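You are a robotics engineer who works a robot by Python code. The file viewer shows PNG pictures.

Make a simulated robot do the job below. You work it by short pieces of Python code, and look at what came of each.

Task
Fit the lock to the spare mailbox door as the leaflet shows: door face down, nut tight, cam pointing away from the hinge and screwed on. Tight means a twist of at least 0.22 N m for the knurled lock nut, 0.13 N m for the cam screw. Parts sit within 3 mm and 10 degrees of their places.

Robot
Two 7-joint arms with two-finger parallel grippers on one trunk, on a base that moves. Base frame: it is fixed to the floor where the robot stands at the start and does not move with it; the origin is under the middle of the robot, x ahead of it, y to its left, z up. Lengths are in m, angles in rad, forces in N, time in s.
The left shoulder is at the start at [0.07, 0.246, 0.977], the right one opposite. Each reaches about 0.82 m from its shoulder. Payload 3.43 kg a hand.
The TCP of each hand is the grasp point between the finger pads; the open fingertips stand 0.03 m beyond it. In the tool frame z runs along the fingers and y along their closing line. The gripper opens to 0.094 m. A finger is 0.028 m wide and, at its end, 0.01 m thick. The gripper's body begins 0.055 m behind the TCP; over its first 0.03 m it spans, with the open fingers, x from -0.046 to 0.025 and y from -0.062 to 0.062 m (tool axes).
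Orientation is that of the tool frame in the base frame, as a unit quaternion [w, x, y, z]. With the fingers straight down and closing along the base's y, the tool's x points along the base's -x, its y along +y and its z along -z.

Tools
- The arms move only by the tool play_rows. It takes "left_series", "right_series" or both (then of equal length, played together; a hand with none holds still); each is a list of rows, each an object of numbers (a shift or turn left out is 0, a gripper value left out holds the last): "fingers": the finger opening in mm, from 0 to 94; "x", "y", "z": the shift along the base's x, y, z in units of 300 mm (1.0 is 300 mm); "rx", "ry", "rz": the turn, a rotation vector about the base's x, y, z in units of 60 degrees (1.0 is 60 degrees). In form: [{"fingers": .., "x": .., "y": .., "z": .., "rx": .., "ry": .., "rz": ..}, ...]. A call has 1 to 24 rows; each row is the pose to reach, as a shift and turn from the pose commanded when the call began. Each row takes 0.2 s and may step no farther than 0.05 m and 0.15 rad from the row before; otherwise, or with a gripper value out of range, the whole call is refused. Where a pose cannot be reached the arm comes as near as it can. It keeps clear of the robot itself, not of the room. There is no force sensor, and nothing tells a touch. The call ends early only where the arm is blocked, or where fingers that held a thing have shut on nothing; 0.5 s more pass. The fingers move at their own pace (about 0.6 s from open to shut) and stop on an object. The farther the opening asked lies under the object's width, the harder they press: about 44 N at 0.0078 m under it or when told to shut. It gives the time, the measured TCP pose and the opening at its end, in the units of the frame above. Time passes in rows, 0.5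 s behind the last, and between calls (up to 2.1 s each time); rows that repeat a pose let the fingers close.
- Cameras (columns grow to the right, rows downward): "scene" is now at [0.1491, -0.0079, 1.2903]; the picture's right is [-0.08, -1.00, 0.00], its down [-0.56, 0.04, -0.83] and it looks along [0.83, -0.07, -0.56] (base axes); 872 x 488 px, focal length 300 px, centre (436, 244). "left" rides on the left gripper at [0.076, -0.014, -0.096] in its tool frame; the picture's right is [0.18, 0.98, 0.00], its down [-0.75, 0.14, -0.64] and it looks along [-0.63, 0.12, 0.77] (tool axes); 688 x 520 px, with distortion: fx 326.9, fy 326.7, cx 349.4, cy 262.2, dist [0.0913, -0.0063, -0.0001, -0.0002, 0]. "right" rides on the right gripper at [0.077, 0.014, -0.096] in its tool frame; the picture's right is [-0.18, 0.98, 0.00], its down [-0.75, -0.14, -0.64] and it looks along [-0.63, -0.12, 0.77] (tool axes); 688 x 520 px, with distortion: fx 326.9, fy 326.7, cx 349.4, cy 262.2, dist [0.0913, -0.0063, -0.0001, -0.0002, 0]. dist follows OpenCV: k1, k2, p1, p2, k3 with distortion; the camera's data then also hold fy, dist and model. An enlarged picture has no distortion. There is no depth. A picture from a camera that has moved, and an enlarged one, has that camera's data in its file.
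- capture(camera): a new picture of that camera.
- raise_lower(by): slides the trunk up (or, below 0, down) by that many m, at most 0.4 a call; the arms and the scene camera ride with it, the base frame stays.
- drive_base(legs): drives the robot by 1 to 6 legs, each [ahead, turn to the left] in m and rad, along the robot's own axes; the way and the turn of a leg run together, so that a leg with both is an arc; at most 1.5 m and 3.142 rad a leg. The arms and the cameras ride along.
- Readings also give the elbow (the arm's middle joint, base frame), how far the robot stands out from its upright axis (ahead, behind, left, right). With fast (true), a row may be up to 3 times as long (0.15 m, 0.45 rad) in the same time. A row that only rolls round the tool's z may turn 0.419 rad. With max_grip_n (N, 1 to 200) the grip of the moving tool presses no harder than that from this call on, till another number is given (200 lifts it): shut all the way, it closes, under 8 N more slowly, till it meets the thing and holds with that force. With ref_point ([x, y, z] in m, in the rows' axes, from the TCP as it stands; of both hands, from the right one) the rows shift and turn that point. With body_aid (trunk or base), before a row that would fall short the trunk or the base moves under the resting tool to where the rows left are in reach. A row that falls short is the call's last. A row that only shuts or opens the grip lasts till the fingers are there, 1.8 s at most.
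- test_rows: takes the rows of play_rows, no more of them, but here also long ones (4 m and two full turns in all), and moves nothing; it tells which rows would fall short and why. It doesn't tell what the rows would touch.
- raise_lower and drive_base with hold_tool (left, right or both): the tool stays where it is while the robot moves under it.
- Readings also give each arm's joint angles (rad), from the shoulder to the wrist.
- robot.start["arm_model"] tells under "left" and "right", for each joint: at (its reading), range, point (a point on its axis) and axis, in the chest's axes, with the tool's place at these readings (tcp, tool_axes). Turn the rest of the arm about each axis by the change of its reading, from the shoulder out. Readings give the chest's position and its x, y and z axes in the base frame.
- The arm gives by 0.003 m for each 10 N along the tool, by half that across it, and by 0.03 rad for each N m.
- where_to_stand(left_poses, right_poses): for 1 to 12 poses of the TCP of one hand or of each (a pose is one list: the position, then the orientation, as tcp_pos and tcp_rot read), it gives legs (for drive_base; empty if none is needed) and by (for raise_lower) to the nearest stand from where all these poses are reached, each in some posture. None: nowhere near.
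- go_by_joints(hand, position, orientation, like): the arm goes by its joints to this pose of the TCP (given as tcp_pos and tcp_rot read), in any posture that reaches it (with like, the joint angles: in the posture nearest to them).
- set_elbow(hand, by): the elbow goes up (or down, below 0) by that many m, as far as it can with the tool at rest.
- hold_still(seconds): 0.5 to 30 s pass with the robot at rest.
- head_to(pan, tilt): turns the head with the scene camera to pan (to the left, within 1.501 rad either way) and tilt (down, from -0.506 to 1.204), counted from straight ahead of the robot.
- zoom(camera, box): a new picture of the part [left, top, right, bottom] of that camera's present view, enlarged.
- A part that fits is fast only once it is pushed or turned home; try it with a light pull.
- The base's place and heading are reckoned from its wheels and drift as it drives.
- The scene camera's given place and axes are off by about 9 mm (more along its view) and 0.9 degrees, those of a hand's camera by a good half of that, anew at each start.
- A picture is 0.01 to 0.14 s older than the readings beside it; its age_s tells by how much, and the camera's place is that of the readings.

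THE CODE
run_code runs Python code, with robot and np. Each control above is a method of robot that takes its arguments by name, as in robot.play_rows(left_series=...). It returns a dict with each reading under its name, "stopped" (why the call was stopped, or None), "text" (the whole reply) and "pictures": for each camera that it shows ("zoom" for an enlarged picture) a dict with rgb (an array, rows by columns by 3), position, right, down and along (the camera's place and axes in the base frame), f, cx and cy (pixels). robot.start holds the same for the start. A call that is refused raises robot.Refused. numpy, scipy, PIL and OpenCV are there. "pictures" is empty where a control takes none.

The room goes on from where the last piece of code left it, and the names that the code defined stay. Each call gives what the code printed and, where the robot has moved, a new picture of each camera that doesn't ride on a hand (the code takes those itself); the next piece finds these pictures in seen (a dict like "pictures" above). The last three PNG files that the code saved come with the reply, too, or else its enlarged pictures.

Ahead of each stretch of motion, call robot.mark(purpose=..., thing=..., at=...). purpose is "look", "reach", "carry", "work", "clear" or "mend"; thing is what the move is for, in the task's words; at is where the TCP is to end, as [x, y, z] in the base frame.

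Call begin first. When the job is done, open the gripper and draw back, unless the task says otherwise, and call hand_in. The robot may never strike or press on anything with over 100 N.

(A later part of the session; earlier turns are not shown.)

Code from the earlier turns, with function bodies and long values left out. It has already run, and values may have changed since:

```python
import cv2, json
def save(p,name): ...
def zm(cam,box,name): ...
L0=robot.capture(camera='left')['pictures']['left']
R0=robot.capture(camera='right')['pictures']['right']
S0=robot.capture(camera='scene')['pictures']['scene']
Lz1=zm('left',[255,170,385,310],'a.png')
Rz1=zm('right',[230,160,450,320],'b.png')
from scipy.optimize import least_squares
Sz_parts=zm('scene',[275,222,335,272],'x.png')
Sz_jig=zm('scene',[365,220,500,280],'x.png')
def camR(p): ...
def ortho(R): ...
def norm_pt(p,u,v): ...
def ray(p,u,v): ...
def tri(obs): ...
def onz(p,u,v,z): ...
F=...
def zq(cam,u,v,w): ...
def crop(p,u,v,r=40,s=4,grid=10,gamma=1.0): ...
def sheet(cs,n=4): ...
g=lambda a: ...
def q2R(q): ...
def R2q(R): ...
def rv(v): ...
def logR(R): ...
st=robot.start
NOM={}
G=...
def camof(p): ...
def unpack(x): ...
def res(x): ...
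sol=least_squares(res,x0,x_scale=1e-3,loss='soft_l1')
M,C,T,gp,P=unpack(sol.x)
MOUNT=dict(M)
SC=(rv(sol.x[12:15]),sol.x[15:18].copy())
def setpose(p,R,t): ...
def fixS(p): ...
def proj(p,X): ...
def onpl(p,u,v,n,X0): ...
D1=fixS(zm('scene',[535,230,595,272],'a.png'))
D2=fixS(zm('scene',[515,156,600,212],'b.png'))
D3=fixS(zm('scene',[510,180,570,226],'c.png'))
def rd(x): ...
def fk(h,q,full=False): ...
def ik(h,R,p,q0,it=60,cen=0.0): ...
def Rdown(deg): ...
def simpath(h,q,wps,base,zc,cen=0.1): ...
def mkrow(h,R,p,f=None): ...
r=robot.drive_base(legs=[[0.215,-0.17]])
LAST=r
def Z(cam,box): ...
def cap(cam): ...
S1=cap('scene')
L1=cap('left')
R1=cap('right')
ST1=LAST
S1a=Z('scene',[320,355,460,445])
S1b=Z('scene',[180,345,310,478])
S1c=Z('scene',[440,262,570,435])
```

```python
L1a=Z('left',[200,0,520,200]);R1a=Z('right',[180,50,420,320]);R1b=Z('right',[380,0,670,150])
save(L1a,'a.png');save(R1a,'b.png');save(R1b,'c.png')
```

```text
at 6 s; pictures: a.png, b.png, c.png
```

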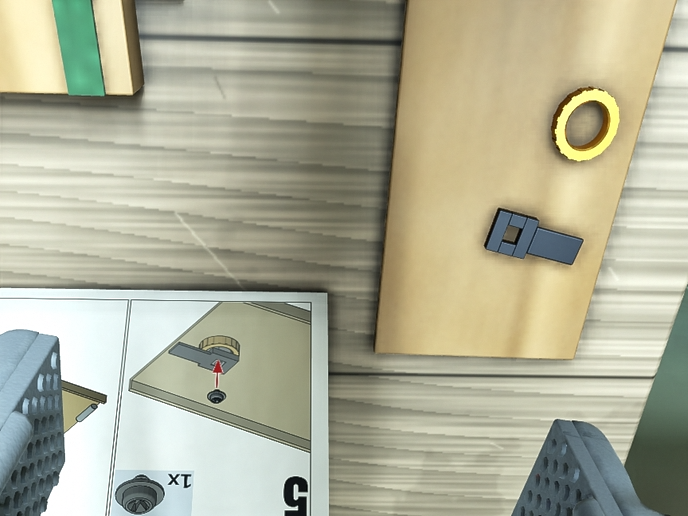

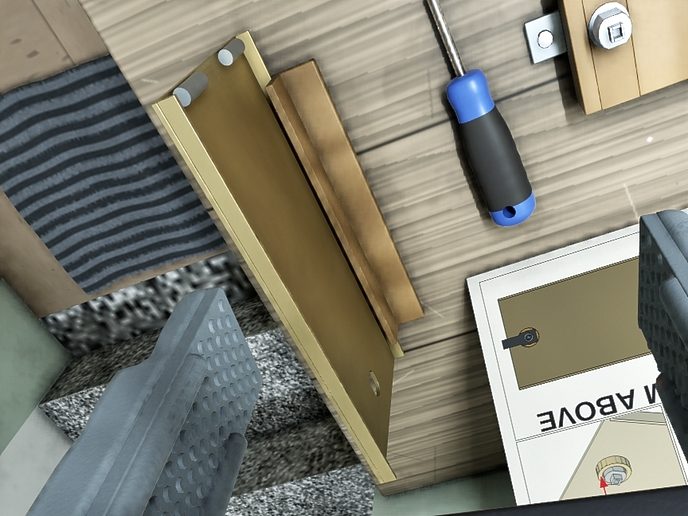

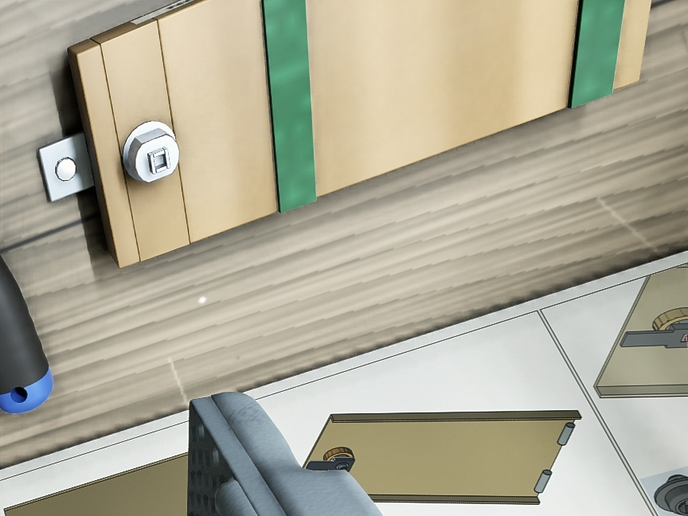

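```python
VIEWS={};OBS=[];GOBS=[];LOG=[]
def toolprior(h,r,p):
    Ra,ta=q2R(r[h+'_tcp_rot']),np.array(r[h+'_tcp_pos'])
    Rb=ortho(camR(p))@NOM[h][0].T;tb=p['position']-Rb@NOM[h][1]
    LOG.append((h,Ra.T@(p['position']-ta),logR(Ra.T@Rb)))
    return ortho(Ra+Rb),(ta+tb)/2
def addview(name,cam,r,p,epoch=1):
    VIEWS[name]=dict(cam=cam,epoch=epoch,prior=(ortho(camR(p)),np.array(p['position'])) if cam=='scene' else toolprior(cam,r,p))
def addobs(view,p,d,sig=1.2):
    for k,(u,v) in d.items(): OBS.append((k,view,norm_pt(p,u,v)[:2],p['f']/sig))
addview('left0','left',st,L0,0);addview('right0','right',st,R0,0);addview('scene0','scene',st,S0,0)
addview('left1','left',ST1,L1);addview('right1','right',ST1,R1);addview('scene1','scene',ST1,S1)
for k in F:
    for p,u,v in F[k]: addobs(camof(p)+'0',p,{k:(u,v)})
for h,p,c,k,s_,u,v in G: GOBS.append((h+'0',c+'0',k,s_,norm_pt(p,u,v)[:2],p['f']/(2.5 if k=='tip' else 1)))
addobs('scene0',D2,dict(d_nto=(730,443),d_ntf=(680,445),d_fto=(305,46),d_ftf=(268,48)))
addobs('scene0',D1,dict(d_nbf=(457,413)));addobs('scene0',D3,dict(d_fbf=(314,319)))
addobs('scene0',Sz_jig,dict(jig_far_left=(121,164),green2_far_left=(153,155),green2_far_right=(196,153),green_far_left=(480,143)))
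addobs('right0',Rz1,dict(dot=(498,312.5),green_far_left=(589,280)))
addobs('scene1',S1a,dict(lock=(668,131),bolt=(751,178),jig_near_right=(751,267),jig_far_right=(694,56),green_near_right=(555,312),green_far_right=(517,89),green_far_left=(478,96),jig_near_left=(133,417),jig_far_left=(141,175),jig_near_left_bot=(148,457),green2_near_left=(166,404),green2_near_right=(214,395),green2_far_left=(171,163),green2_far_right=(213,155),dot=(581,35)))
addobs('scene1',S1b,dict(tray_near_right=(518,400),tray_near_left=(250,461),tray_far_left=(398,63),tray_far_right=(596,29),screw=(400,343),nut=(377.5,236),camhole=(454.5,143)))
addobs('scene1',S1c,dict(sdtip=(401,472),d_nto=(571,266),d_ntf=(556,269),d_fto=(415,22),d_ftf=(404,25),rack_near=(461,360),rack_far=(370,166)))
addobs('left1',L1a,dict(nut=(587.5,124),camhole=(511.5,234.5),tray_far_right=(376,352),tray_far_left=(573,359),green2_far_left=(104,96),green2_far_right=(68,95),jig_far_left=(133,94)))
addobs('right1',R1a,dict(d_nto=(152,105),d_ntf=(172,94),d_fto=(380,484),d_ftf=(396,480),d_nbf=(247,31),d_fbf=(403,355),rack_near=(314,61),rack_far=(423,317)))
addobs('right1',R1b,dict(lock=(159.5,160),bolt=(65,170),jig_near_right=(74,54),jig_far_right=(120,268),green_far_right=(280,213),green_far_left=(317,201),green2_far_right=(571,108),green2_far_left=(613,94),jig_far_left=(640,80),dot=(202,300)))
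PLANES=[['tray_near_right','tray_near_left','tray_far_left','tray_far_right'],['tab_near_left','tab_near_right','jig_near_left_bot','dot'],['jig_near_right','jig_far_right','jig_near_left','jig_far_left'],['green_near_right','green_far_right','green2_near_left','green2_near_right','green_far_left','green2_far_left','green2_far_right']]
PT={}
def BA(verbose=True):
    global MOUNT,SC,PT,CV,TV,GP,EP
    vn=list(VIEWS);pn=sorted({o[0] for o in OBS});pn=[k for k in pn if sum(o[0]==k for o in OBS)>1]
    ob=[o for o in OBS if o[0] in pn]
    ip=np.array([pn.index(o[0]) for o in ob]);iv=np.array([vn.index(o[1]) for o in ob]);N=np.array([o[2] for o in ob]);Wt=np.array([o[3] for o in ob])
    n0=31;n1=n0+6*len(vn)
    def un(x):
        M={h:(NOM[h][0]@rv(x[i*6:i*6+3]),NOM[h][1]+x[i*6+3:i*6+6]) for i,h in enumerate(('left','right'))};M['scene']=(rv(x[12:15]),x[15:18])
        E=(rv(x[18:21]),x[21:24]);T={};C={}
        for i,k in enumerate(vn):
            v=VIEWS[k];R=rv(x[n0+6*i:n0+6*i+3])@v['prior'][0];t=v['prior'][1]+x[n0+6*i+3:n0+6*i+6]
            if v['epoch']==0: R=E[0]@R;t=E[0]@t+E[1]
            T[k]=(R,t);C[k]=(R@M[v['cam']][0],t+R@M[v['cam']][1])
        return M,E,T,C,x[24:31],x[n1:].reshape(-1,3)
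    def rs(x):
        M,E,T,C,gp,P=un(x)
        Rs=np.array([C[k][0] for k in vn])[iv];ts=np.array([C[k][1] for k in vn])[iv]
        q=np.einsum('nji,nj->ni',Rs,P[ip]-ts);r=[((q[:,:2]/q[:,2:]-N)*Wt[:,None]).ravel()]
        for tv,cv_,k,s_,n,w in GOBS:
            X={'so':[gp[0],gp[1],gp[3]],'si':[gp[0],gp[2],gp[3]],'tip':gp[4:7]}[k]*np.array([s_[0],s_[1],1])
            q=C[cv_][0].T@(T[tv][0]@X+T[tv][1]-C[cv_][1]);r.append((q[:2]/q[2]-n)*w)
        for pl in PLANES:
            z=np.array([P[pn.index(k)][2] for k in pl if k in pn]);r.append((z-z.mean())/0.0002)
        r+=[x[0:3]/0.006,x[3:6]/0.003,x[6:9]/0.006,x[9:12]/0.003,x[12:15]/0.01,x[15:18]/0.007,x[18:24]/np.array([1e-4,1e-4,.05,.03,.03,1e-4])]
        r.append((x[n0:n1].reshape(-1,6)/np.array([.0012]*3+[.0006]*3)).ravel())
        r.append([(gp[6]-0.03)/0.0005,(gp[4]-0.014)/0.001,(gp[5]-0.048)/0.001])
        return np.concatenate(r)
    x=np.zeros(n1+3*len(pn));x[:18]=sol.x[:18];x[24:31]=gp
    C=un(x)[3]
    for j,k in enumerate(pn):
        A=np.zeros((3,3));b=np.zeros(3)
        for o in ob:
            if o[0]==k:
                d=C[o[1]][0]@np.r_[o[2],1];d/=np.linalg.norm(d);Mx=np.eye(3)-np.outer(d,d);A+=Mx;b+=Mx@C[o[1]][1]
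        x[n1+3*j:n1+3*j+3]=PT.get(k,np.linalg.solve(A,b))
    s=least_squares(rs,x,x_scale=1e-3,loss='soft_l1',f_scale=1.5,max_nfev=40)
    MOUNT,EP,TV,CV,GP,P=un(s.x);SC=MOUNT['scene'];PT=dict(zip(pn,P))
    sd=np.sqrt(np.diag(np.linalg.inv(s.jac.T@s.jac)))
    print('cost',s.cost,len(s.fun)-len(x));print(s.x[:24].reshape(-1,6));print(sd[:24].reshape(-1,6));print(GP)
    for i,k in enumerate(vn): print(k,s.x[n0+6*i:n0+6*i+6],sd[n0+6*i:n0+6*i+6])
    rr=s.fun[:2*len(ob)].reshape(-1,2)
    for o,e in zip(ob,rr):
        if np.abs(e).max()>2: print('big',o[0],o[1],e)
    for j,k in enumerate(pn):
        if verbose is True or (verbose and k in verbose): print(k,P[j],sd[n1+3*j:n1+3*j+3])
BA()
for l in LOG: print(l)
```

```text
cost 41.268200755346484 214
[[-0.0126  0.0081  0.0095 -0.0001  0.0012  0.0011]
 [ 0.0018  0.0042 -0.0005  0.0022  0.0008 -0.0064]
 [-0.0116 -0.0044 -0.006   0.0008  0.0033  0.0117]
 [-0.     -0.      0.0014 -0.0017 -0.0006  0.    ]]
[[0.0022 0.0012 0.0013 0.0003 0.0001 0.0006]
 [0.0021 0.0011 0.0012 0.0003 0.0001 0.0006]
 [0.002  0.0014 0.0013 0.0008 0.001  0.001 ]
 [0.0001 0.0001 0.0013 0.0008 0.0012 0.0001]]
[ 0.0245  0.0393  0.0216 -0.064   0.0138  0.0478  0.03  ]
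left0 [-0.0002 -0.0001 -0.0001 -0.0004  0.0001  0.0006] [0.001  0.0011 0.0011 0.0006 0.0005 0.0005]
right0 [-0.0006 -0.0001 -0.0005  0.0002 -0.0001  0.0001] [0.001  0.001  0.0011 0.0005 0.0005 0.0004]
scene0 [ 0.0003  0.0004  0.0001  0.0002  0.0001 -0.    ] [0.001  0.001  0.001  0.0006 0.0006 0.0005]
left1 [ 0.0001  0.0001 -0.0002 -0.0002  0.     -0.0001] [0.0011 0.0012 0.0011 0.0005 0.0005 0.0005]
right1 [-0.0004 -0.0001 -0.0003  0.0004  0.     -0.0004] [0.0011 0.0011 0.0011 0.0006 0.0005 0.0005]
scene1 [-0.0003 -0.0002 -0.     -0.0002 -0.     -0.    ] [0.001  0.001  0.001  0.0006 0.0006 0.0005]
bolt [ 0.7109 -0.1639  0.868 ] [0.001  0.0006 0.0012]
camhole [0.8159 0.2545 0.8748] [0.0011 0.0009 0.0014]
d_fbf [ 0.9001 -0.3315  0.8712] [0.0023 0.0013 0.0018]
d_ftf [ 0.9007 -0.3317  1.0137] [0.0021 0.0012 0.0014]
d_fto [ 0.9009 -0.343   1.014 ] [0.002  0.0012 0.0014]
d_nbf [ 0.645  -0.3321  0.8711] [0.0012 0.001  0.0013]
d_ntf [ 0.6444 -0.3316  1.0144] [0.0009 0.0009 0.001 ]
d_nto [ 0.645  -0.3432  1.0141] [0.0009 0.0009 0.001 ]
dot [ 0.7953 -0.1101  0.8611] [0.0011 0.0007 0.0012]
green2_far_left [0.7556 0.0582 0.8931] [0.0009 0.0006 0.0011]
green2_far_right [0.7554 0.0424 0.8931] [0.0009 0.0006 0.0011]
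green2_near_left [0.666  0.058  0.8931] [0.0008 0.0006 0.0011]
green2_near_right [0.6656 0.0419 0.8931] [0.0008 0.0006 0.0011]
green_far_left [ 0.7559 -0.0618  0.8931] [0.001  0.0006 0.0011]
green_far_right [ 0.7555 -0.0776  0.8931] [0.001  0.0006 0.0011]
green_near_right [ 0.6651 -0.0775  0.8931] [0.0009 0.0006 0.0011]
jig_far_left [0.7551 0.0701 0.8899] [0.0009 0.0006 0.0011]
jig_far_right [ 0.7552 -0.1514  0.8899] [0.001  0.0006 0.0011]
jig_near_left [0.666  0.0698 0.8899] [0.0008 0.0006 0.0011]
jig_near_left_bot [0.6657 0.0696 0.8611] [0.0009 0.0007 0.0012]
jig_near_right [ 0.666  -0.1513  0.8899] [0.0009 0.0006 0.0011]
lock [ 0.7104 -0.1295  0.9154] [0.0009 0.0006 0.0011]
nut [0.7647 0.2796 0.8782] [0.001  0.0009 0.0013]
rack_far [ 0.8733 -0.3034  0.8665] [0.002  0.0012 0.0019]
rack_near [ 0.6738 -0.3027  0.8674] [0.0011 0.0009 0.0014]
screw [0.7021 0.2509 0.8797] [0.001  0.0009 0.0012]
sdtip [ 0.6103 -0.2267  0.8655] [0.0012 0.0009 0.0015]
tab_near_left [0.5712 0.3614 0.8611] [0.0013 0.0013 0.0012]
tab_near_right [ 0.5723 -0.4207  0.8611] [0.0014 0.0015 0.0012]
tray_far_left [0.8881 0.3074 0.8679] [0.0013 0.0011 0.0013]
tray_far_right [0.8855 0.188  0.8678] [0.0013 0.0009 0.0013]
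tray_near_left [0.669  0.3112 0.8679] [0.001  0.001  0.0013]
tray_near_right [0.6669 0.1919 0.8678] [0.0009 0.0008 0.0013]
('left', array([ 0.0761, -0.0151, -0.0979]), array([ 0.    , -0.0003,  0.    ]))
('right', array([ 0.0767,  0.0157, -0.0954]), array([ 0.0023, -0.0007,  0.0011]))
('left', array([ 0.0764, -0.0141, -0.0968]), array([-0.0004, -0.0002,  0.0015]))
('right', array([ 0.075 ,  0.0163, -0.096 ]), array([ 0.0008, -0.0013, -0.0008]))
at 6 s; pictures: none, as the robot has not moved
```

```python
CMD={h:(TV[h+'1'][0].copy(),TV[h+'1'][1].copy()) for h in('left','right')}
HIST=[]
def ease(n):
    s=np.arange(1,n+1)/n
    return 0.5*s+0.5*(3*s**2-2*s**3)
def seg(A,B,n,f=None,lin=False):
    w=logR(B[0]@A[0].T);S=np.arange(1,n+1)/n if lin else ease(n)
    return [(rv(w*s)@A[0],np.array(A[1])+(np.array(B[1])-A[1])*s,f) for s in S]
def play(left=None,right=None,test=False,quiet=False,**kw):
    global LAST
    ser={h:list(v) for h,v in(('left',left),('right',right)) if v}
    n=max(len(v) for v in ser.values())
    for h in ser: ser[h]+=[ser[h][-1]]*(n-len(ser[h]))
    a={h+'_series':[mkrow(h,*w) for w in v] for h,v in ser.items()}
    if test: print(robot.test_rows(**a)['text']);return
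    r=robot.play_rows(**a,**kw);LAST=r
    if r['stopped']: print('STOPPED',r['stopped'],r['text'])
    for h,v in ser.items():
        CMD[h]=(v[-1][0].copy(),np.array(v[-1][1],float))
        Rm,pm=q2R(r[h+'_tcp_rot']),np.array(r[h+'_tcp_pos'])
        HIST.append((h,CMD[h],(Rm,pm),r[h+'_joint angles'],r[h+'_finger_gap']))
        if not quiet: print(r['time_s'],h,pm,'dp mm',np.round((pm-CMD[h][1])*1e3,1),'dr mrad',np.round(logR(Rm@CMD[h][0].T)*1e3,1),'gap',r[h+'_finger_gap'],'q',r[h+'_joint angles'],'elbow',r[h+'_elbow'],'chest',r['chest position'])
    ex=[l for l in r['text'].split('\n') if not l.startswith(('time_s','left_','right_','trunk','robot x','stands','chest','head'))]
    if ex: print(ex)
    return r
NUT=PT['nut'].copy();LOCK=PT['lock'].copy()
Lp=seg(CMD['left'],(Rdown(180),[NUT[0],NUT[1],0.935]),10,50)
Rp=seg(CMD['right'],(Rdown(180),[0.770,-0.3374,1.062]),10,40)
play(Lp,Rp,test=True)
robot.mark(purpose='reach',thing='spare mailbox door (right hand) and lock nut (left hand)',at=[0.770,-0.3374,1.0295])
r=play(Lp,Rp)
L2=cap('left');R2=cap('right');ST2=r;save(L2,'a.png');save(R2,'b.png')
```

```text
every row is in reach
8.5 left [0.7621 0.2798 0.9366] dp mm [-2.6  0.2  1.6] dr mrad [-2.  2. -6.] gap 0.0501 q [2.405, 0.351, -0.133, 1.726, -0.077, -0.75, 0.234] elbow [0.5388, 0.2856, 1.3763] chest [0.2125, -0.0184, 1.1964]
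8.5 right [ 0.767  -0.3352  1.0627] dp mm [-3.   2.2  0.7] dr mrad [ 4.  0. -4.] gap 0.0397 q [2.367, 0.086, 0.162, 1.299, 0.164, -1.283, 0.347] elbow [0.4565, -0.3281, 1.3851] chest [0.2125, -0.0184, 1.1964]
["left joints allow a turn about the tool's z of: [4.014, -3.491]", "right joints allow a turn about the tool's z of: [2.967, -4.014]"]
at 9 s; pictures: scene, a.png, b.png
```

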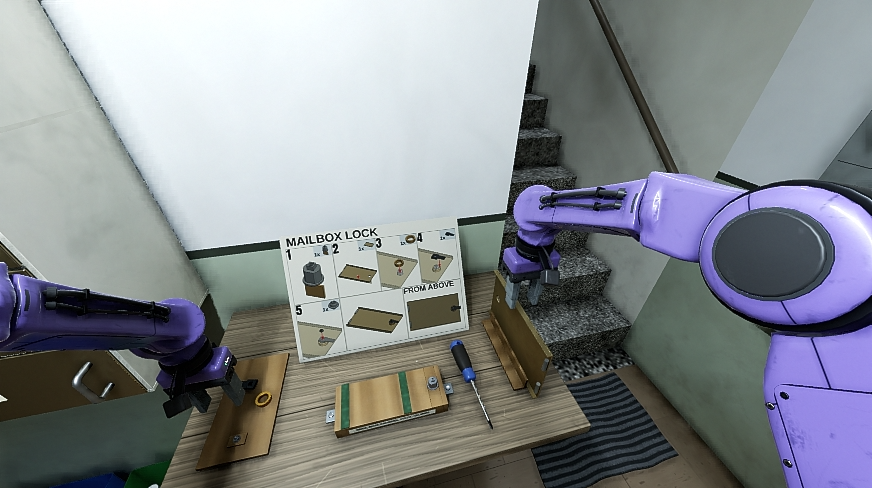

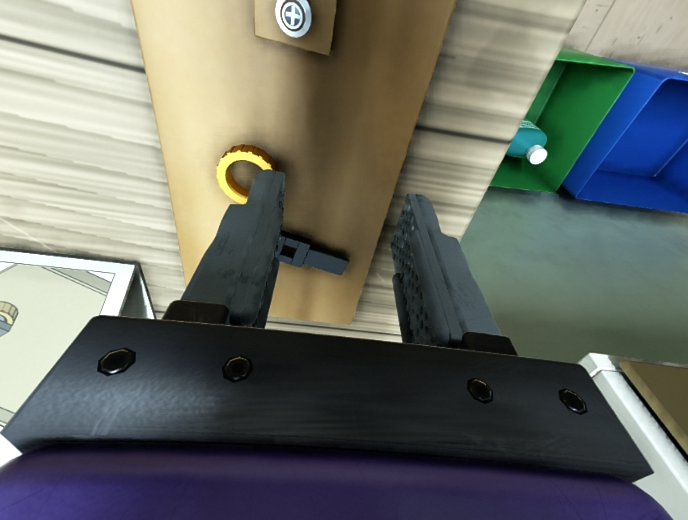

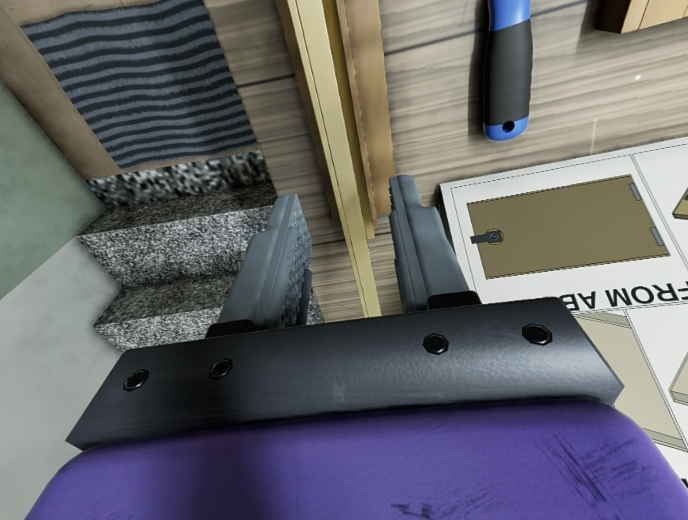

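```python
S2=seen['scene']
L2a=Z('left',[130,0,450,240]);L2b=Z('left',[190,130,400,330]);S2b=Z('scene',[180,345,310,478])
save(L2a,'a.png');save(L2b,'b.png');save(S2b,'c.png')
print(S2['position'],S1['position'])
```

```text
[ 0.3585 -0.0492  1.5083] [ 0.361  -0.0501  1.508 ]
at 9 s; pictures: a.png, b.png, c.png
```

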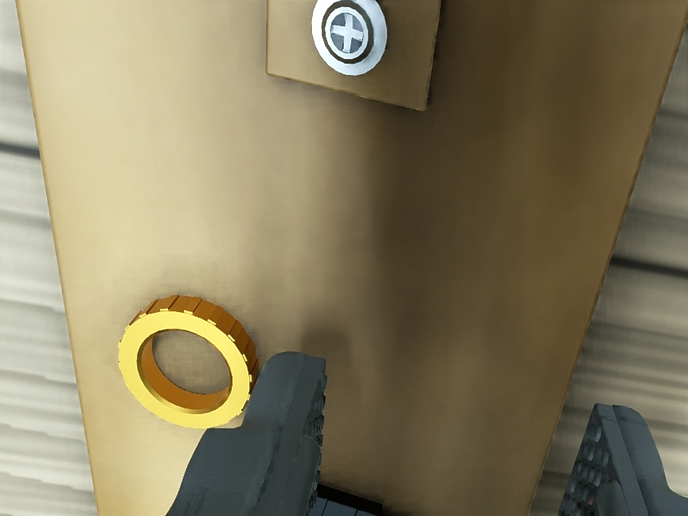

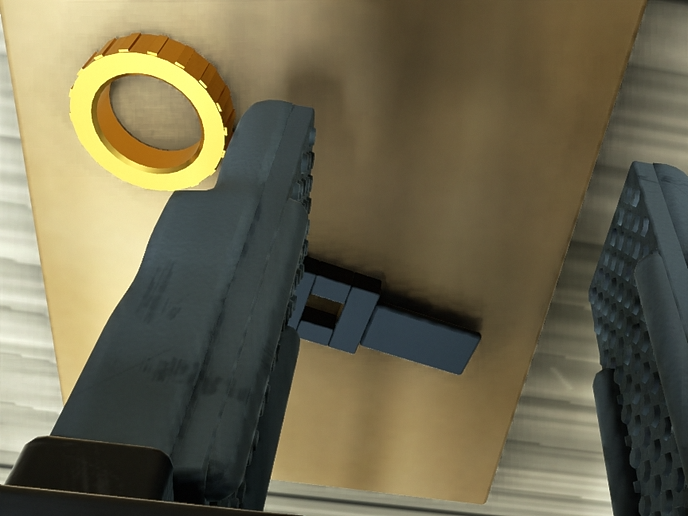

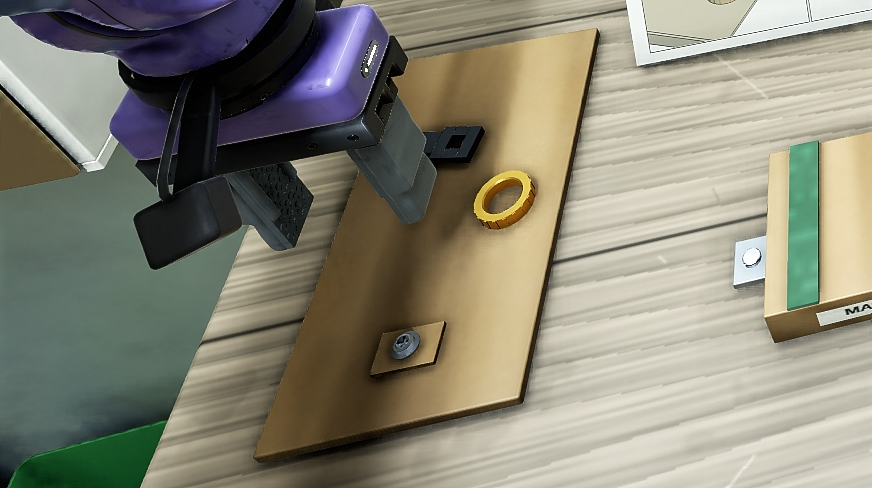

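```python
from scipy.ndimage import map_coordinates, gaussian_filter
addview('left2','left',ST2,L2);addview('right2','right',ST2,R2);addview('scene2','scene',ST2,S2)
addobs('left2',L2a,dict(screw=(346.5,33),hold_fr=(267,75),hold_fl=(425,111)),1.5)
addobs('left2',L2b,dict(tray_far_left=(487,503)),2)
addobs('scene0',Sz_parts,dict(hold_fr=(473,349),hold_fl=(341,352)));addobs('left0',Lz1,dict(hold_fr=(298,177),hold_fl=(374,189)))
addobs('scene1',S1b,dict(hold_fr=(442,323),hold_fl=(380,337)))
# carry scene1 points to scene2 by template matching
def track(pa,pb,u,v,r=14,sr=14,guess=None):
    A=cv2.getRectSubPix(pa['rgb'],(2*r+1,2*r+1),(float(u),float(v)));gu,gv=guess if guess is not None else (u,v)
    B=cv2.getRectSubPix(pb['rgb'],(2*(r+sr)+1,2*(r+sr)+1),(float(gu),float(gv)))
    c=cv2.matchTemplate(B,A,cv2.TM_CCOEFF_NORMED);j,i=np.unravel_index(c.argmax(),c.shape)
    if not(0<i<2*sr and 0<j<2*sr): return gu,gv,0
    dx=(c[j,i-1]-c[j,i+1])/(2*(c[j,i-1]-2*c[j,i]+c[j,i+1]));dy=(c[j-1,i]-c[j+1,i])/(2*(c[j-1,i]-2*c[j,i]+c[j+1,i]))
    return gu+i-sr+dx,gv+j-sr+dy,c.max()
S2a=Z('scene',[320,355,460,445]);S2c=Z('scene',[440,262,570,435])
for o in [o for o in OBS if o[1]=='scene1' and o[0]!='nut']:
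    for pa,pb in((S1a,S2a),(S1b,S2b),(S1c,S2c)):
        if abs(o[3]*1.2-pa['f'])<0.01:
            u,v=o[2]*pa['f']+[pa['cx'],pa['cy']];u2,v2,c=track(pa,pb,u,v)
            if c>0.93: addobs('scene2',pb,{o[0]:(u2,v2)})
R2a=Z('right',[560,0,688,120]);save(R2a,'b.png')
addobs('right2',R2,dict(dot=(638,77.5)),0.7)
BA(['lock','screw','camhole','d_nto','d_fto','dot','tray_far_left','hold_fr'])
def V(view,p): return setpose(p,*CV[view])
def circ(c,r,a0=0,a1=360,n=72,R=np.eye(3)):
    a=np.radians(np.linspace(a0,a1,n,endpoint=False));z=0*a
    return np.array(c)+r*np.c_[np.cos(a),np.sin(a),z]@R.T,np.c_[-np.sin(a),np.cos(a),z]@R.T
def line(a,b,n=20,m=0.08):
    a=np.array(a,float);b=np.array(b,float);s=np.linspace(m,1-m,n)[:,None]
    return a+(b-a)*s,np.tile((b-a)/np.linalg.norm(b-a),(n,1))
def cat(*cs): return np.vstack([c[0] for c in cs]),np.vstack([c[1] for c in cs])
def edges(p,X,Tn,k,thr=4):
    if '_s' not in p: p['_s']=gaussian_filter(p['rgb'].astype(np.float32),(1,1,0))
    im=p['_s'];uv=proj(p,X);t=proj(p,X+Tn*1e-4)-uv;t/=np.linalg.norm(t,axis=1)[:,None];n=np.c_[-t[:,1],t[:,0]]
    s=np.arange(-k,k+.01,0.5);prof=0
    for o in(-1.5,0,1.5):
        pp=uv[:,None]+n[:,None]*s[None,:,None]+o*t[:,None]
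        prof=prof+np.stack([map_coordinates(im[...,c],[pp[...,1],pp[...,0]],order=1,mode='nearest') for c in range(3)],-1)/3
    gr=np.linalg.norm(np.gradient(prof,0.5,axis=1),axis=2);gw=gr*np.exp(-0.5*(s/k)**2)
    j=np.clip(gw.argmax(1),1,len(s)-2);i=np.arange(len(j));a,b,c=gr[i,j-1],gr[i,j],gr[i,j+1]
    d=s[j]+0.5*np.clip((a-c)/(2*(a-2*b+c)-1e-9),-1,1)
    ok=(b>thr)&(uv[:,0]>3)&(uv[:,1]>3)&(uv[:,0]<im.shape[1]-4)&(uv[:,1]<im.shape[0]-4)
    return uv+n*d[:,None],n,ok
def efit(model,x0,pics,ks=(12,6,3,3),prior=None,thr=4,verbose=True):
    # model(x,i)-> (points,tangents) for picture i
    x=np.array(x0,float)
    for k in ks:
        E=[edges(p,*model(x,i),k,thr) for i,p in enumerate(pics)]
        def rs(x):
            r=[(((proj(p,model(x,i)[0])-E[i][0])*E[i][1]).sum(1))[E[i][2]] for i,p in enumerate(pics)]
            if prior is not None: r.append((x-np.array(x0))/np.array(prior))
            return np.concatenate(r)
        s=least_squares(rs,x,x_scale=1e-3,loss='cauchy',f_scale=max(0.7,k/5));x=s.x
    if verbose: print('efit',x,'inl %.2f'%np.mean(np.abs(s.fun)<1),'med %.2f'%np.median(np.abs(s.fun)),'n',len(s.fun))
    return x
def over(p,*Xs,gamma=1):
    im=np.ascontiguousarray((255*(p['rgb']/255.)**gamma).astype(np.uint8));cols=[(255,0,0),(0,255,0),(0,120,255),(255,0,255),(0,255,255)]
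    for X,c in zip(Xs,cols*4):
        if isinstance(X,tuple): X=X[0]
        for u,v in proj(p,X):
            if abs(u)<5e3 and abs(v)<5e3: cv2.circle(im,(int(round(u*16)),int(round(v*16))),14,c,-1,cv2.LINE_AA,4)
    return im
pa,pb=V('left2',L2b),V('scene2',S2b)
c0=tri([(pa,148,121),(pb,503,196)])[0];print(c0)
mn=lambda x,i:cat(circ(x[:3],x[3]),circ(x[:3],x[4]))
xn=efit(mn,[*c0,0.0147,0.0105],[pa,pb],ks=(6,3,3))
save(over(pa,mn(xn,0),circ(xn[:3]-[0,0,0.01],0.01)),'a.png')
pr=V('right2',R2);save(over(pr,line(PT['d_nto'],PT['d_fto'],60,0.15),line(PT['d_ntf'],PT['d_ftf'],60,0.15)),'c.png')
for h in('left','right'): print(h,(TV[h+'2'][1]-CMD[h][1])*1e3,logR(TV[h+'2'][0]@CMD[h][0].T)*1e3)
```

```text
cost 44.66005987473672 260
[[-0.0124  0.008   0.0094 -0.0001  0.0013  0.0011]
 [ 0.0021  0.0041 -0.0005  0.0021  0.0008 -0.0064]
 [-0.0115 -0.0042 -0.0062  0.0008  0.0034  0.0117]
 [-0.     -0.      0.0016 -0.0017 -0.0008  0.    ]]
[[0.0018 0.0011 0.0012 0.0003 0.0001 0.0006]
 [0.0018 0.0011 0.0011 0.0003 0.0001 0.0006]
 [0.0016 0.0013 0.0012 0.0008 0.001  0.0009]
 [0.0001 0.0001 0.0012 0.0007 0.001  0.0001]]
[ 0.0244  0.0393  0.0216 -0.064   0.0138  0.0478  0.03  ]
left0 [-0.0003 -0.0001 -0.0001 -0.0005  0.      0.0005] [0.001  0.0011 0.0011 0.0006 0.0005 0.0004]
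right0 [-0.0006 -0.0001 -0.0005  0.0002 -0.0001  0.0001] [0.001  0.001  0.0011 0.0005 0.0005 0.0004]
scene0 [0.0005 0.0004 0.0001 0.0003 0.0001 0.    ] [0.0009 0.001  0.001  0.0006 0.0005 0.0005]
left1 [ 0.      0.0002 -0.0001 -0.0002 -0.     -0.0001] [0.0011 0.0011 0.0011 0.0005 0.0005 0.0005]
right1 [-0.0003 -0.0001 -0.0002  0.0004  0.0001 -0.0005] [0.001  0.0011 0.0011 0.0005 0.0005 0.0005]
scene1 [-0.0002 -0.0001  0.0001 -0.0001 -0.     -0.0001] [0.0009 0.0009 0.0009 0.0005 0.0005 0.0005]
left2 [ 0.0001 -0.0001 -0.0001  0.0001  0.0001  0.0002] [0.0012 0.0012 0.0012 0.0005 0.0005 0.0006]
right2 [-0.0002  0.     -0.      0.     -0.0001 -0.0001] [0.0012 0.0012 0.0012 0.0005 0.0006 0.0006]
scene2 [-0.0003 -0.0001 -0.0001 -0.0001 -0.     -0.    ] [0.0009 0.0009 0.0009 0.0005 0.0005 0.0005]
camhole [0.8157 0.2544 0.8749] [0.0009 0.0006 0.0011]
d_fto [ 0.9007 -0.3428  1.0142] [0.0019 0.0011 0.0013]
d_nto [ 0.6449 -0.3431  1.0142] [0.0008 0.0008 0.0009]
dot [ 0.795  -0.11    0.8613] [0.0008 0.0005 0.0009]
hold_fr [0.712  0.236  0.8715] [0.0006 0.0005 0.0009]
lock [ 0.7103 -0.1295  0.9155] [0.0007 0.0005 0.0009]
screw [0.7022 0.2509 0.8795] [0.0006 0.0005 0.0009]
tray_far_left [0.8878 0.3073 0.8679] [0.001  0.0007 0.001 ]
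[0.7722 0.2187 0.8774]
efit [0.7723 0.2189 0.8782 0.0145 0.0106] inl 0.88 med 0.27 n 288
left [-1.8372 -0.195   1.6841] [-2.8263  0.7392 -5.3081]
right [-2.5102  1.9078 -0.048 ] [ 2.3208 -0.0505 -3.9732]
at 9 s; pictures: b.png, a.png, c.png
```

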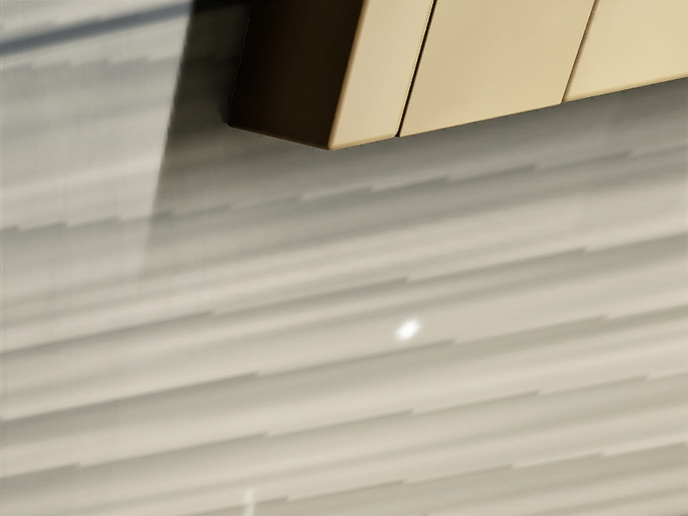

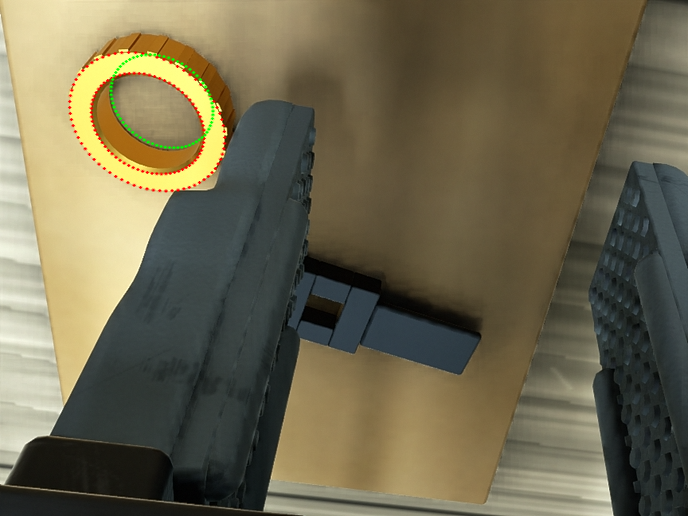

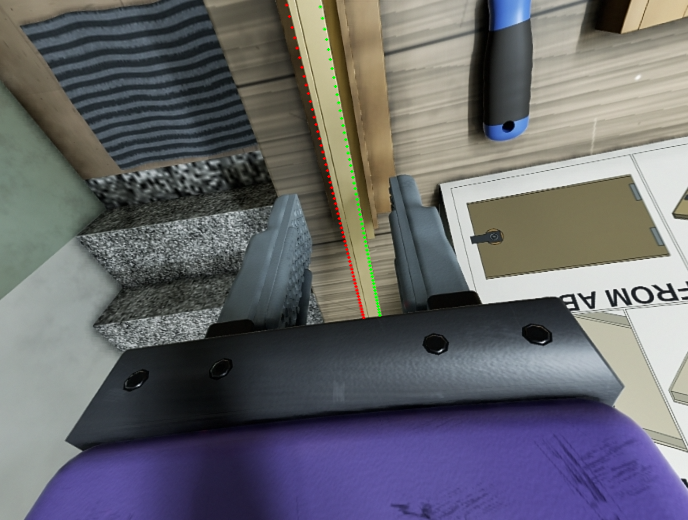

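```python
for h in('left','right'): CMD[h]=(TV[h+'2'][0].copy(),TV[h+'2'][1].copy())
from math import comb
def bez(A,ctrl,B,n,f=None,rs=(0,1)):
    Pn=np.array([A[1],*ctrl,B[1]],float);m=len(Pn)-1;w=logR(B[0]@A[0].T) if len(B)==2 else np.array(B[2]);out=[]
    for s in ease(n):
        p=sum(comb(m,k)*s**k*(1-s)**(m-k)*Pn[k] for k in range(m+1));u=np.clip((s-rs[0])/(rs[1]-rs[0]),0,1)
        out.append((rv(w*u)@A[0],p,f))
    return out
NUT=xn[:3].copy()
Lp=bez(CMD['left'],[[NUT[0],NUT[1],0.937],[NUT[0],NUT[1],0.93]],(Rdown(180),[NUT[0],NUT[1],0.9002]),7,46)
Rp=seg(CMD['right'],(Rdown(180),[0.770,-0.3373,1.0297]),7,30)
robot.mark(purpose='reach',thing='spare mailbox door (right hand) and lock nut (left hand)',at=[0.770,-0.3373,1.0297])
r=play(Lp,Rp)
L3=cap('left');R3=cap('right');ST3=r
L3a=Z('left',[220,120,470,310]);R3a=Z('right',[240,130,450,290]);S3b=Z('scene',[180,345,310,478]);S3c=Z('scene',[485,280,565,335])
save(L3a,'a.png');save(R3a,'b.png');save(np.vstack([S3b['rgb'],S3c['rgb']]),'c.png')
```

```text
10.8 left [0.7729 0.2219 0.9004] dp mm [0.6 3.  0.2] dr mrad [2. 2. 4.] gap 0.0463 q [2.264, 0.227, -0.038, 1.674, -0.038, -0.679, 0.321] elbow [0.5644, 0.2406, 1.3534] chest [0.2127, -0.0184, 1.1964]
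10.8 right [ 0.7715 -0.3387  1.0305] dp mm [ 1.5 -1.4  0.8] dr mrad [2. 2. 4.] gap 0.0298 q [2.307, 0.084, 0.155, 1.295, 0.138, -1.213, 0.312] elbow [0.4676, -0.3271, 1.3681] chest [0.2127, -0.0184, 1.1964]
["left joints allow a turn about the tool's z of: [4.189, -3.316]", "right joints allow a turn about the tool's z of: [2.967, -4.014]"]
at 11 s; pictures: scene, a.png, b.png, c.png
```

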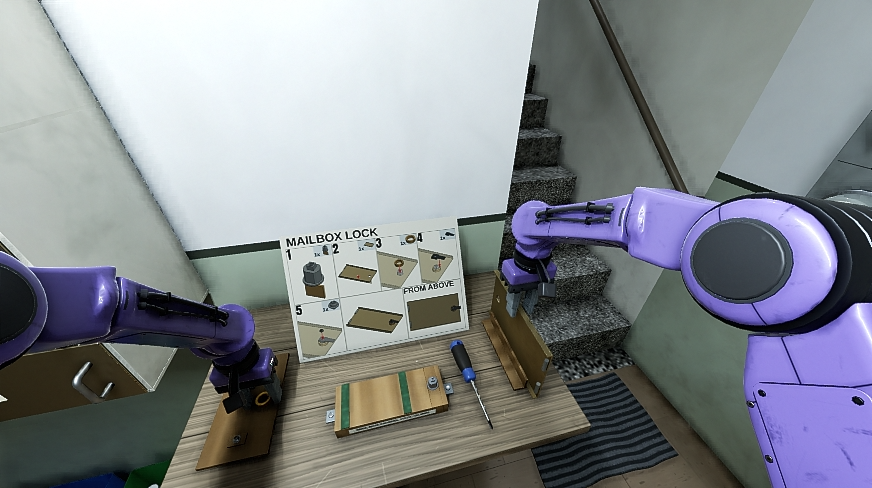

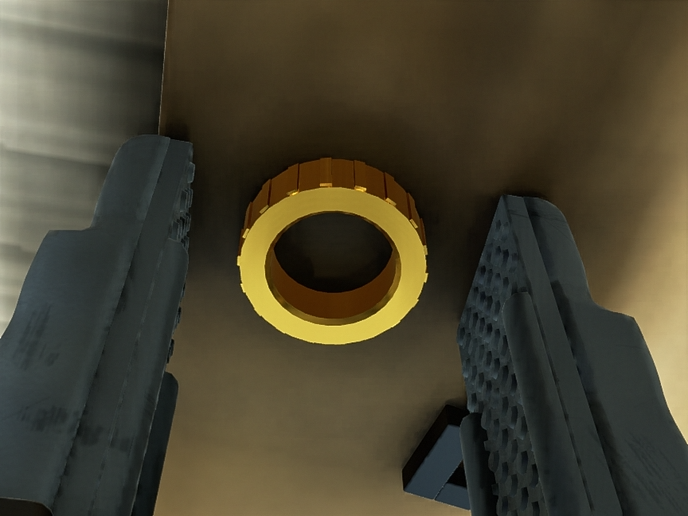

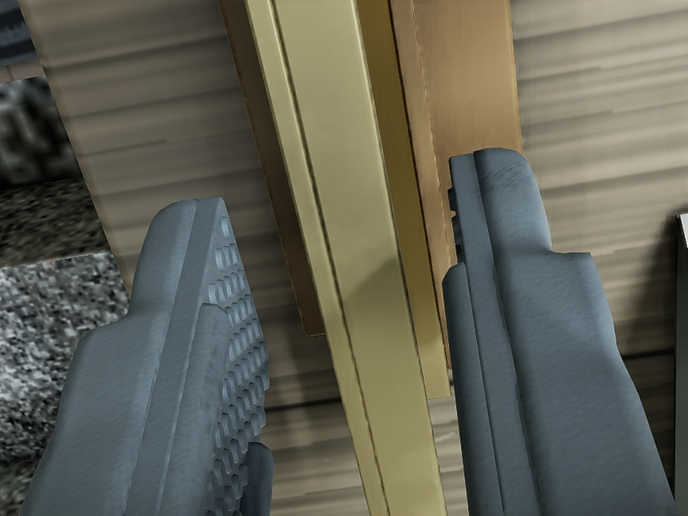

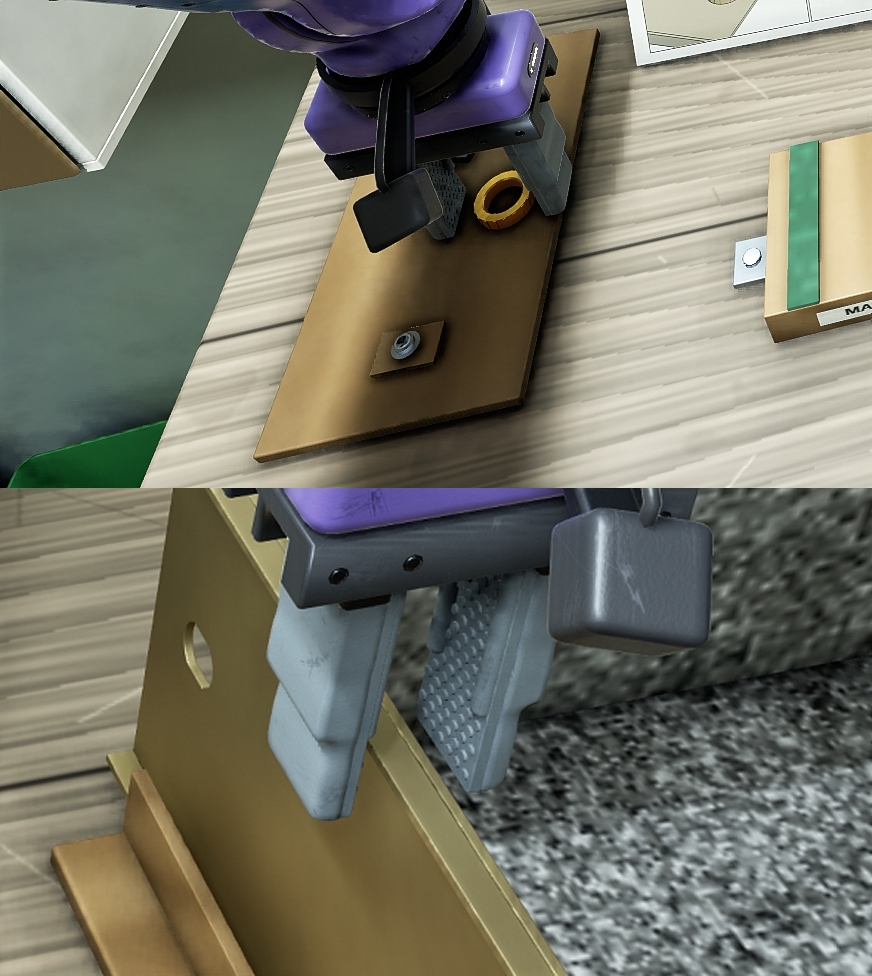

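```python
def TL(h,p): return setpose(p,*MOUNT[h])
def W(h,p,r=None):
    R,t=toolprior(h,r or LAST,p);return setpose(p,R@MOUNT[h][0],t+R@MOUNT[h][1])
p=TL('left',L3a)
mn1=lambda x,i:cat(circ(x[:3],xn[3]),circ(x[:3],xn[4]))
c0=onz(p,333,265,0.022);print(c0)
x=efit(mn1,c0,[p]);print('nut in tool',x*1e3)
Rt,tt=toolprior('left',ST3,L3);print('left pose',tt,'nut world',Rt@x+tt,NUT)
p=TL('right',R3a)
for uv in[(245,0),(368,514),(356,0),(446,514)]: print(onz(p,*uv,0.0158)*1e3)
Rt,tt=toolprior('right',ST3,R3);print('right pose',tt,logR(Rt@CMD['right'][0].T))
ps=V('scene2',S3c)
print(proj(ps,[Rt@np.array(X)+tt for X in([GP[0],GP[1],GP[3]],[GP[0],GP[2],GP[3]],[0.0138,-0.0157,0.03])]),'seen',(338,576-488),(412,563-488),(473,793-488))
```

```text
[ 0.0014 -0.0006  0.022 ]
efit [-0.0001 -0.0004  0.0227] inl 0.92 med 0.17 n 144
nut in tool [-0.0675 -0.4244 22.7375]
left pose [0.7726 0.2199 0.9005] nut world [0.7726 0.2195 0.8778] [0.7723 0.2189 0.8782]
[42.9717 -3.8569 15.8   ]
[-35.9939  -4.3947  15.8   ]
[40.7854  7.9519 15.8   ]
[-38.2126   7.4809  15.8   ]
right pose [ 0.7712 -0.3389  1.0312] [0.0022 0.0002 0.0034]
[[334.4883  88.7042]
 [408.7156  75.7096]
 [463.0525 304.9031]] seen (338, 88) (412, 75) (473, 305)
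at 11 s; pictures: none, as the robot has not moved
```

```python
def rel(h,d=(0,0,0),w=(0,0,0)): return (rv(w)@CMD[h][0],CMD[h][1]+np.array(d))
robot.mark(purpose='reach',thing='lock nut',at=[float(v) for v in CMD['left'][1]])
r=play(left=[(*CMD['left'],0)],max_grip_n=15)
robot.mark(purpose='reach',thing='spare mailbox door',at=[0.771,-0.3372,1.0297])
B=rel('right',(0,0.0016,-0.0015),(0,0,-0.004))
r=play(right=[(*B,0)]*4)
save(Z('right',[240,130,450,290]),'a.png');S4c=Z('scene',[440,262,570,435]);save(S4c,'b.png');L4a=Z('left',[220,120,470,310]);save(L4a,'c.png')
```

```text
12.3 left [0.7722 0.2186 0.9   ] dp mm [-0.1 -0.3 -0.2] dr mrad [4. 4. 4.] gap 0.028 q [2.262, 0.225, -0.04, 1.674, -0.038, -0.677, 0.321] elbow [0.5628, 0.2409, 1.3512] chest [0.2127, -0.0184, 1.1964]
["left joints allow a turn about the tool's z of: [4.189, -3.316]"]
13.5 right [ 0.7714 -0.3386  1.0311] dp mm [ 1.4 -2.9  2.9] dr mrad [-4.  2.  6.] gap 0.0119 q [2.306, 0.079, 0.154, 1.293, 0.136, -1.213, 0.316] elbow [0.4701, -0.3264, 1.3698] chest [0.2122, -0.0182, 1.1964]
["right joints allow a turn about the tool's z of: [2.967, -4.014]"]
at 13 s; pictures: scene, a.png, b.png, c.png
```

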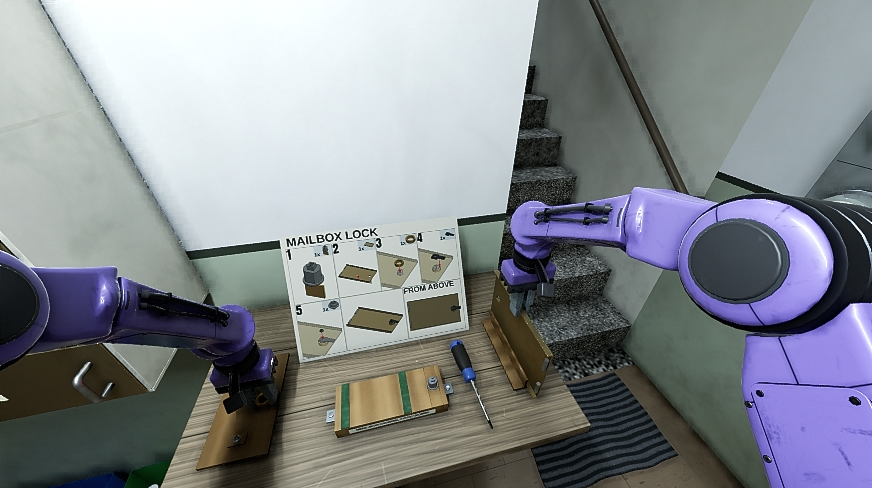

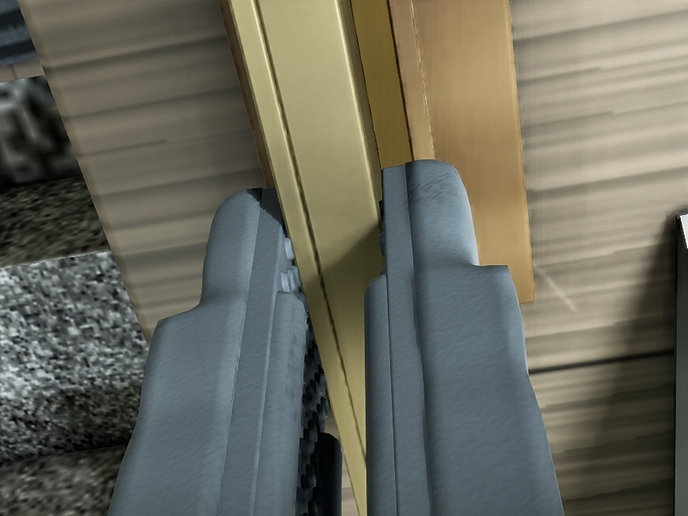

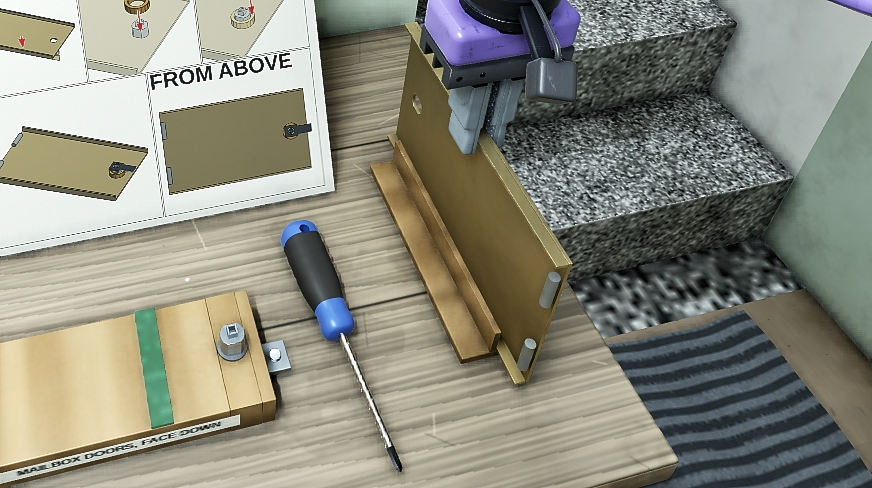

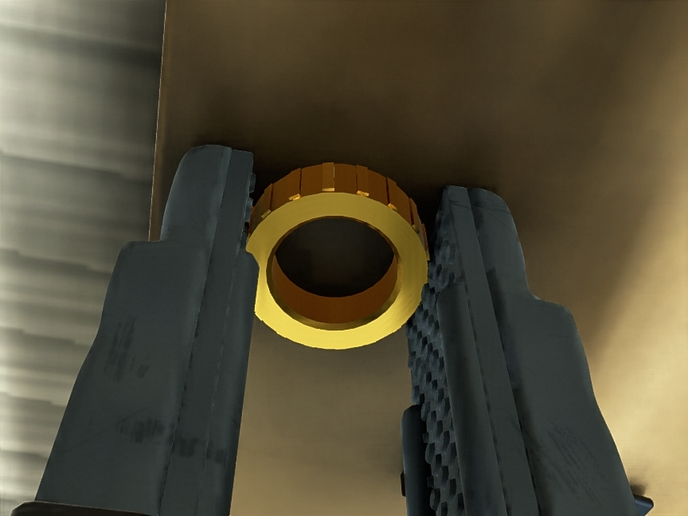

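```python
robot.mark(purpose='carry',thing='spare mailbox door',at=[0.621,-0.03,0.899])
r=play(right=seg(CMD['right'],rel('right',(0,0,0.05)),5,0),max_grip_n=200)
R5=cap('right');ST5=r
R5a=Z('right',[240,130,450,290]);save(R5a,'a.png');S5c=Z('scene',[440,232,580,410]);save(S5c,'b.png')
```

```text
14.9 right [ 0.7714 -0.3376  1.0766] dp mm [ 1.4 -1.9 -1.6] dr mrad [-4.  2.  6.] gap 0.0119 q [2.379, 0.082, 0.164, 1.267, 0.183, -1.335, 0.356] elbow [0.4579, -0.3291, 1.383] chest [0.2117, -0.0175, 1.1952]
["right joints allow a turn about the tool's z of: [2.967, -4.014]"]
at 15 s; pictures: scene, a.png, b.png
```

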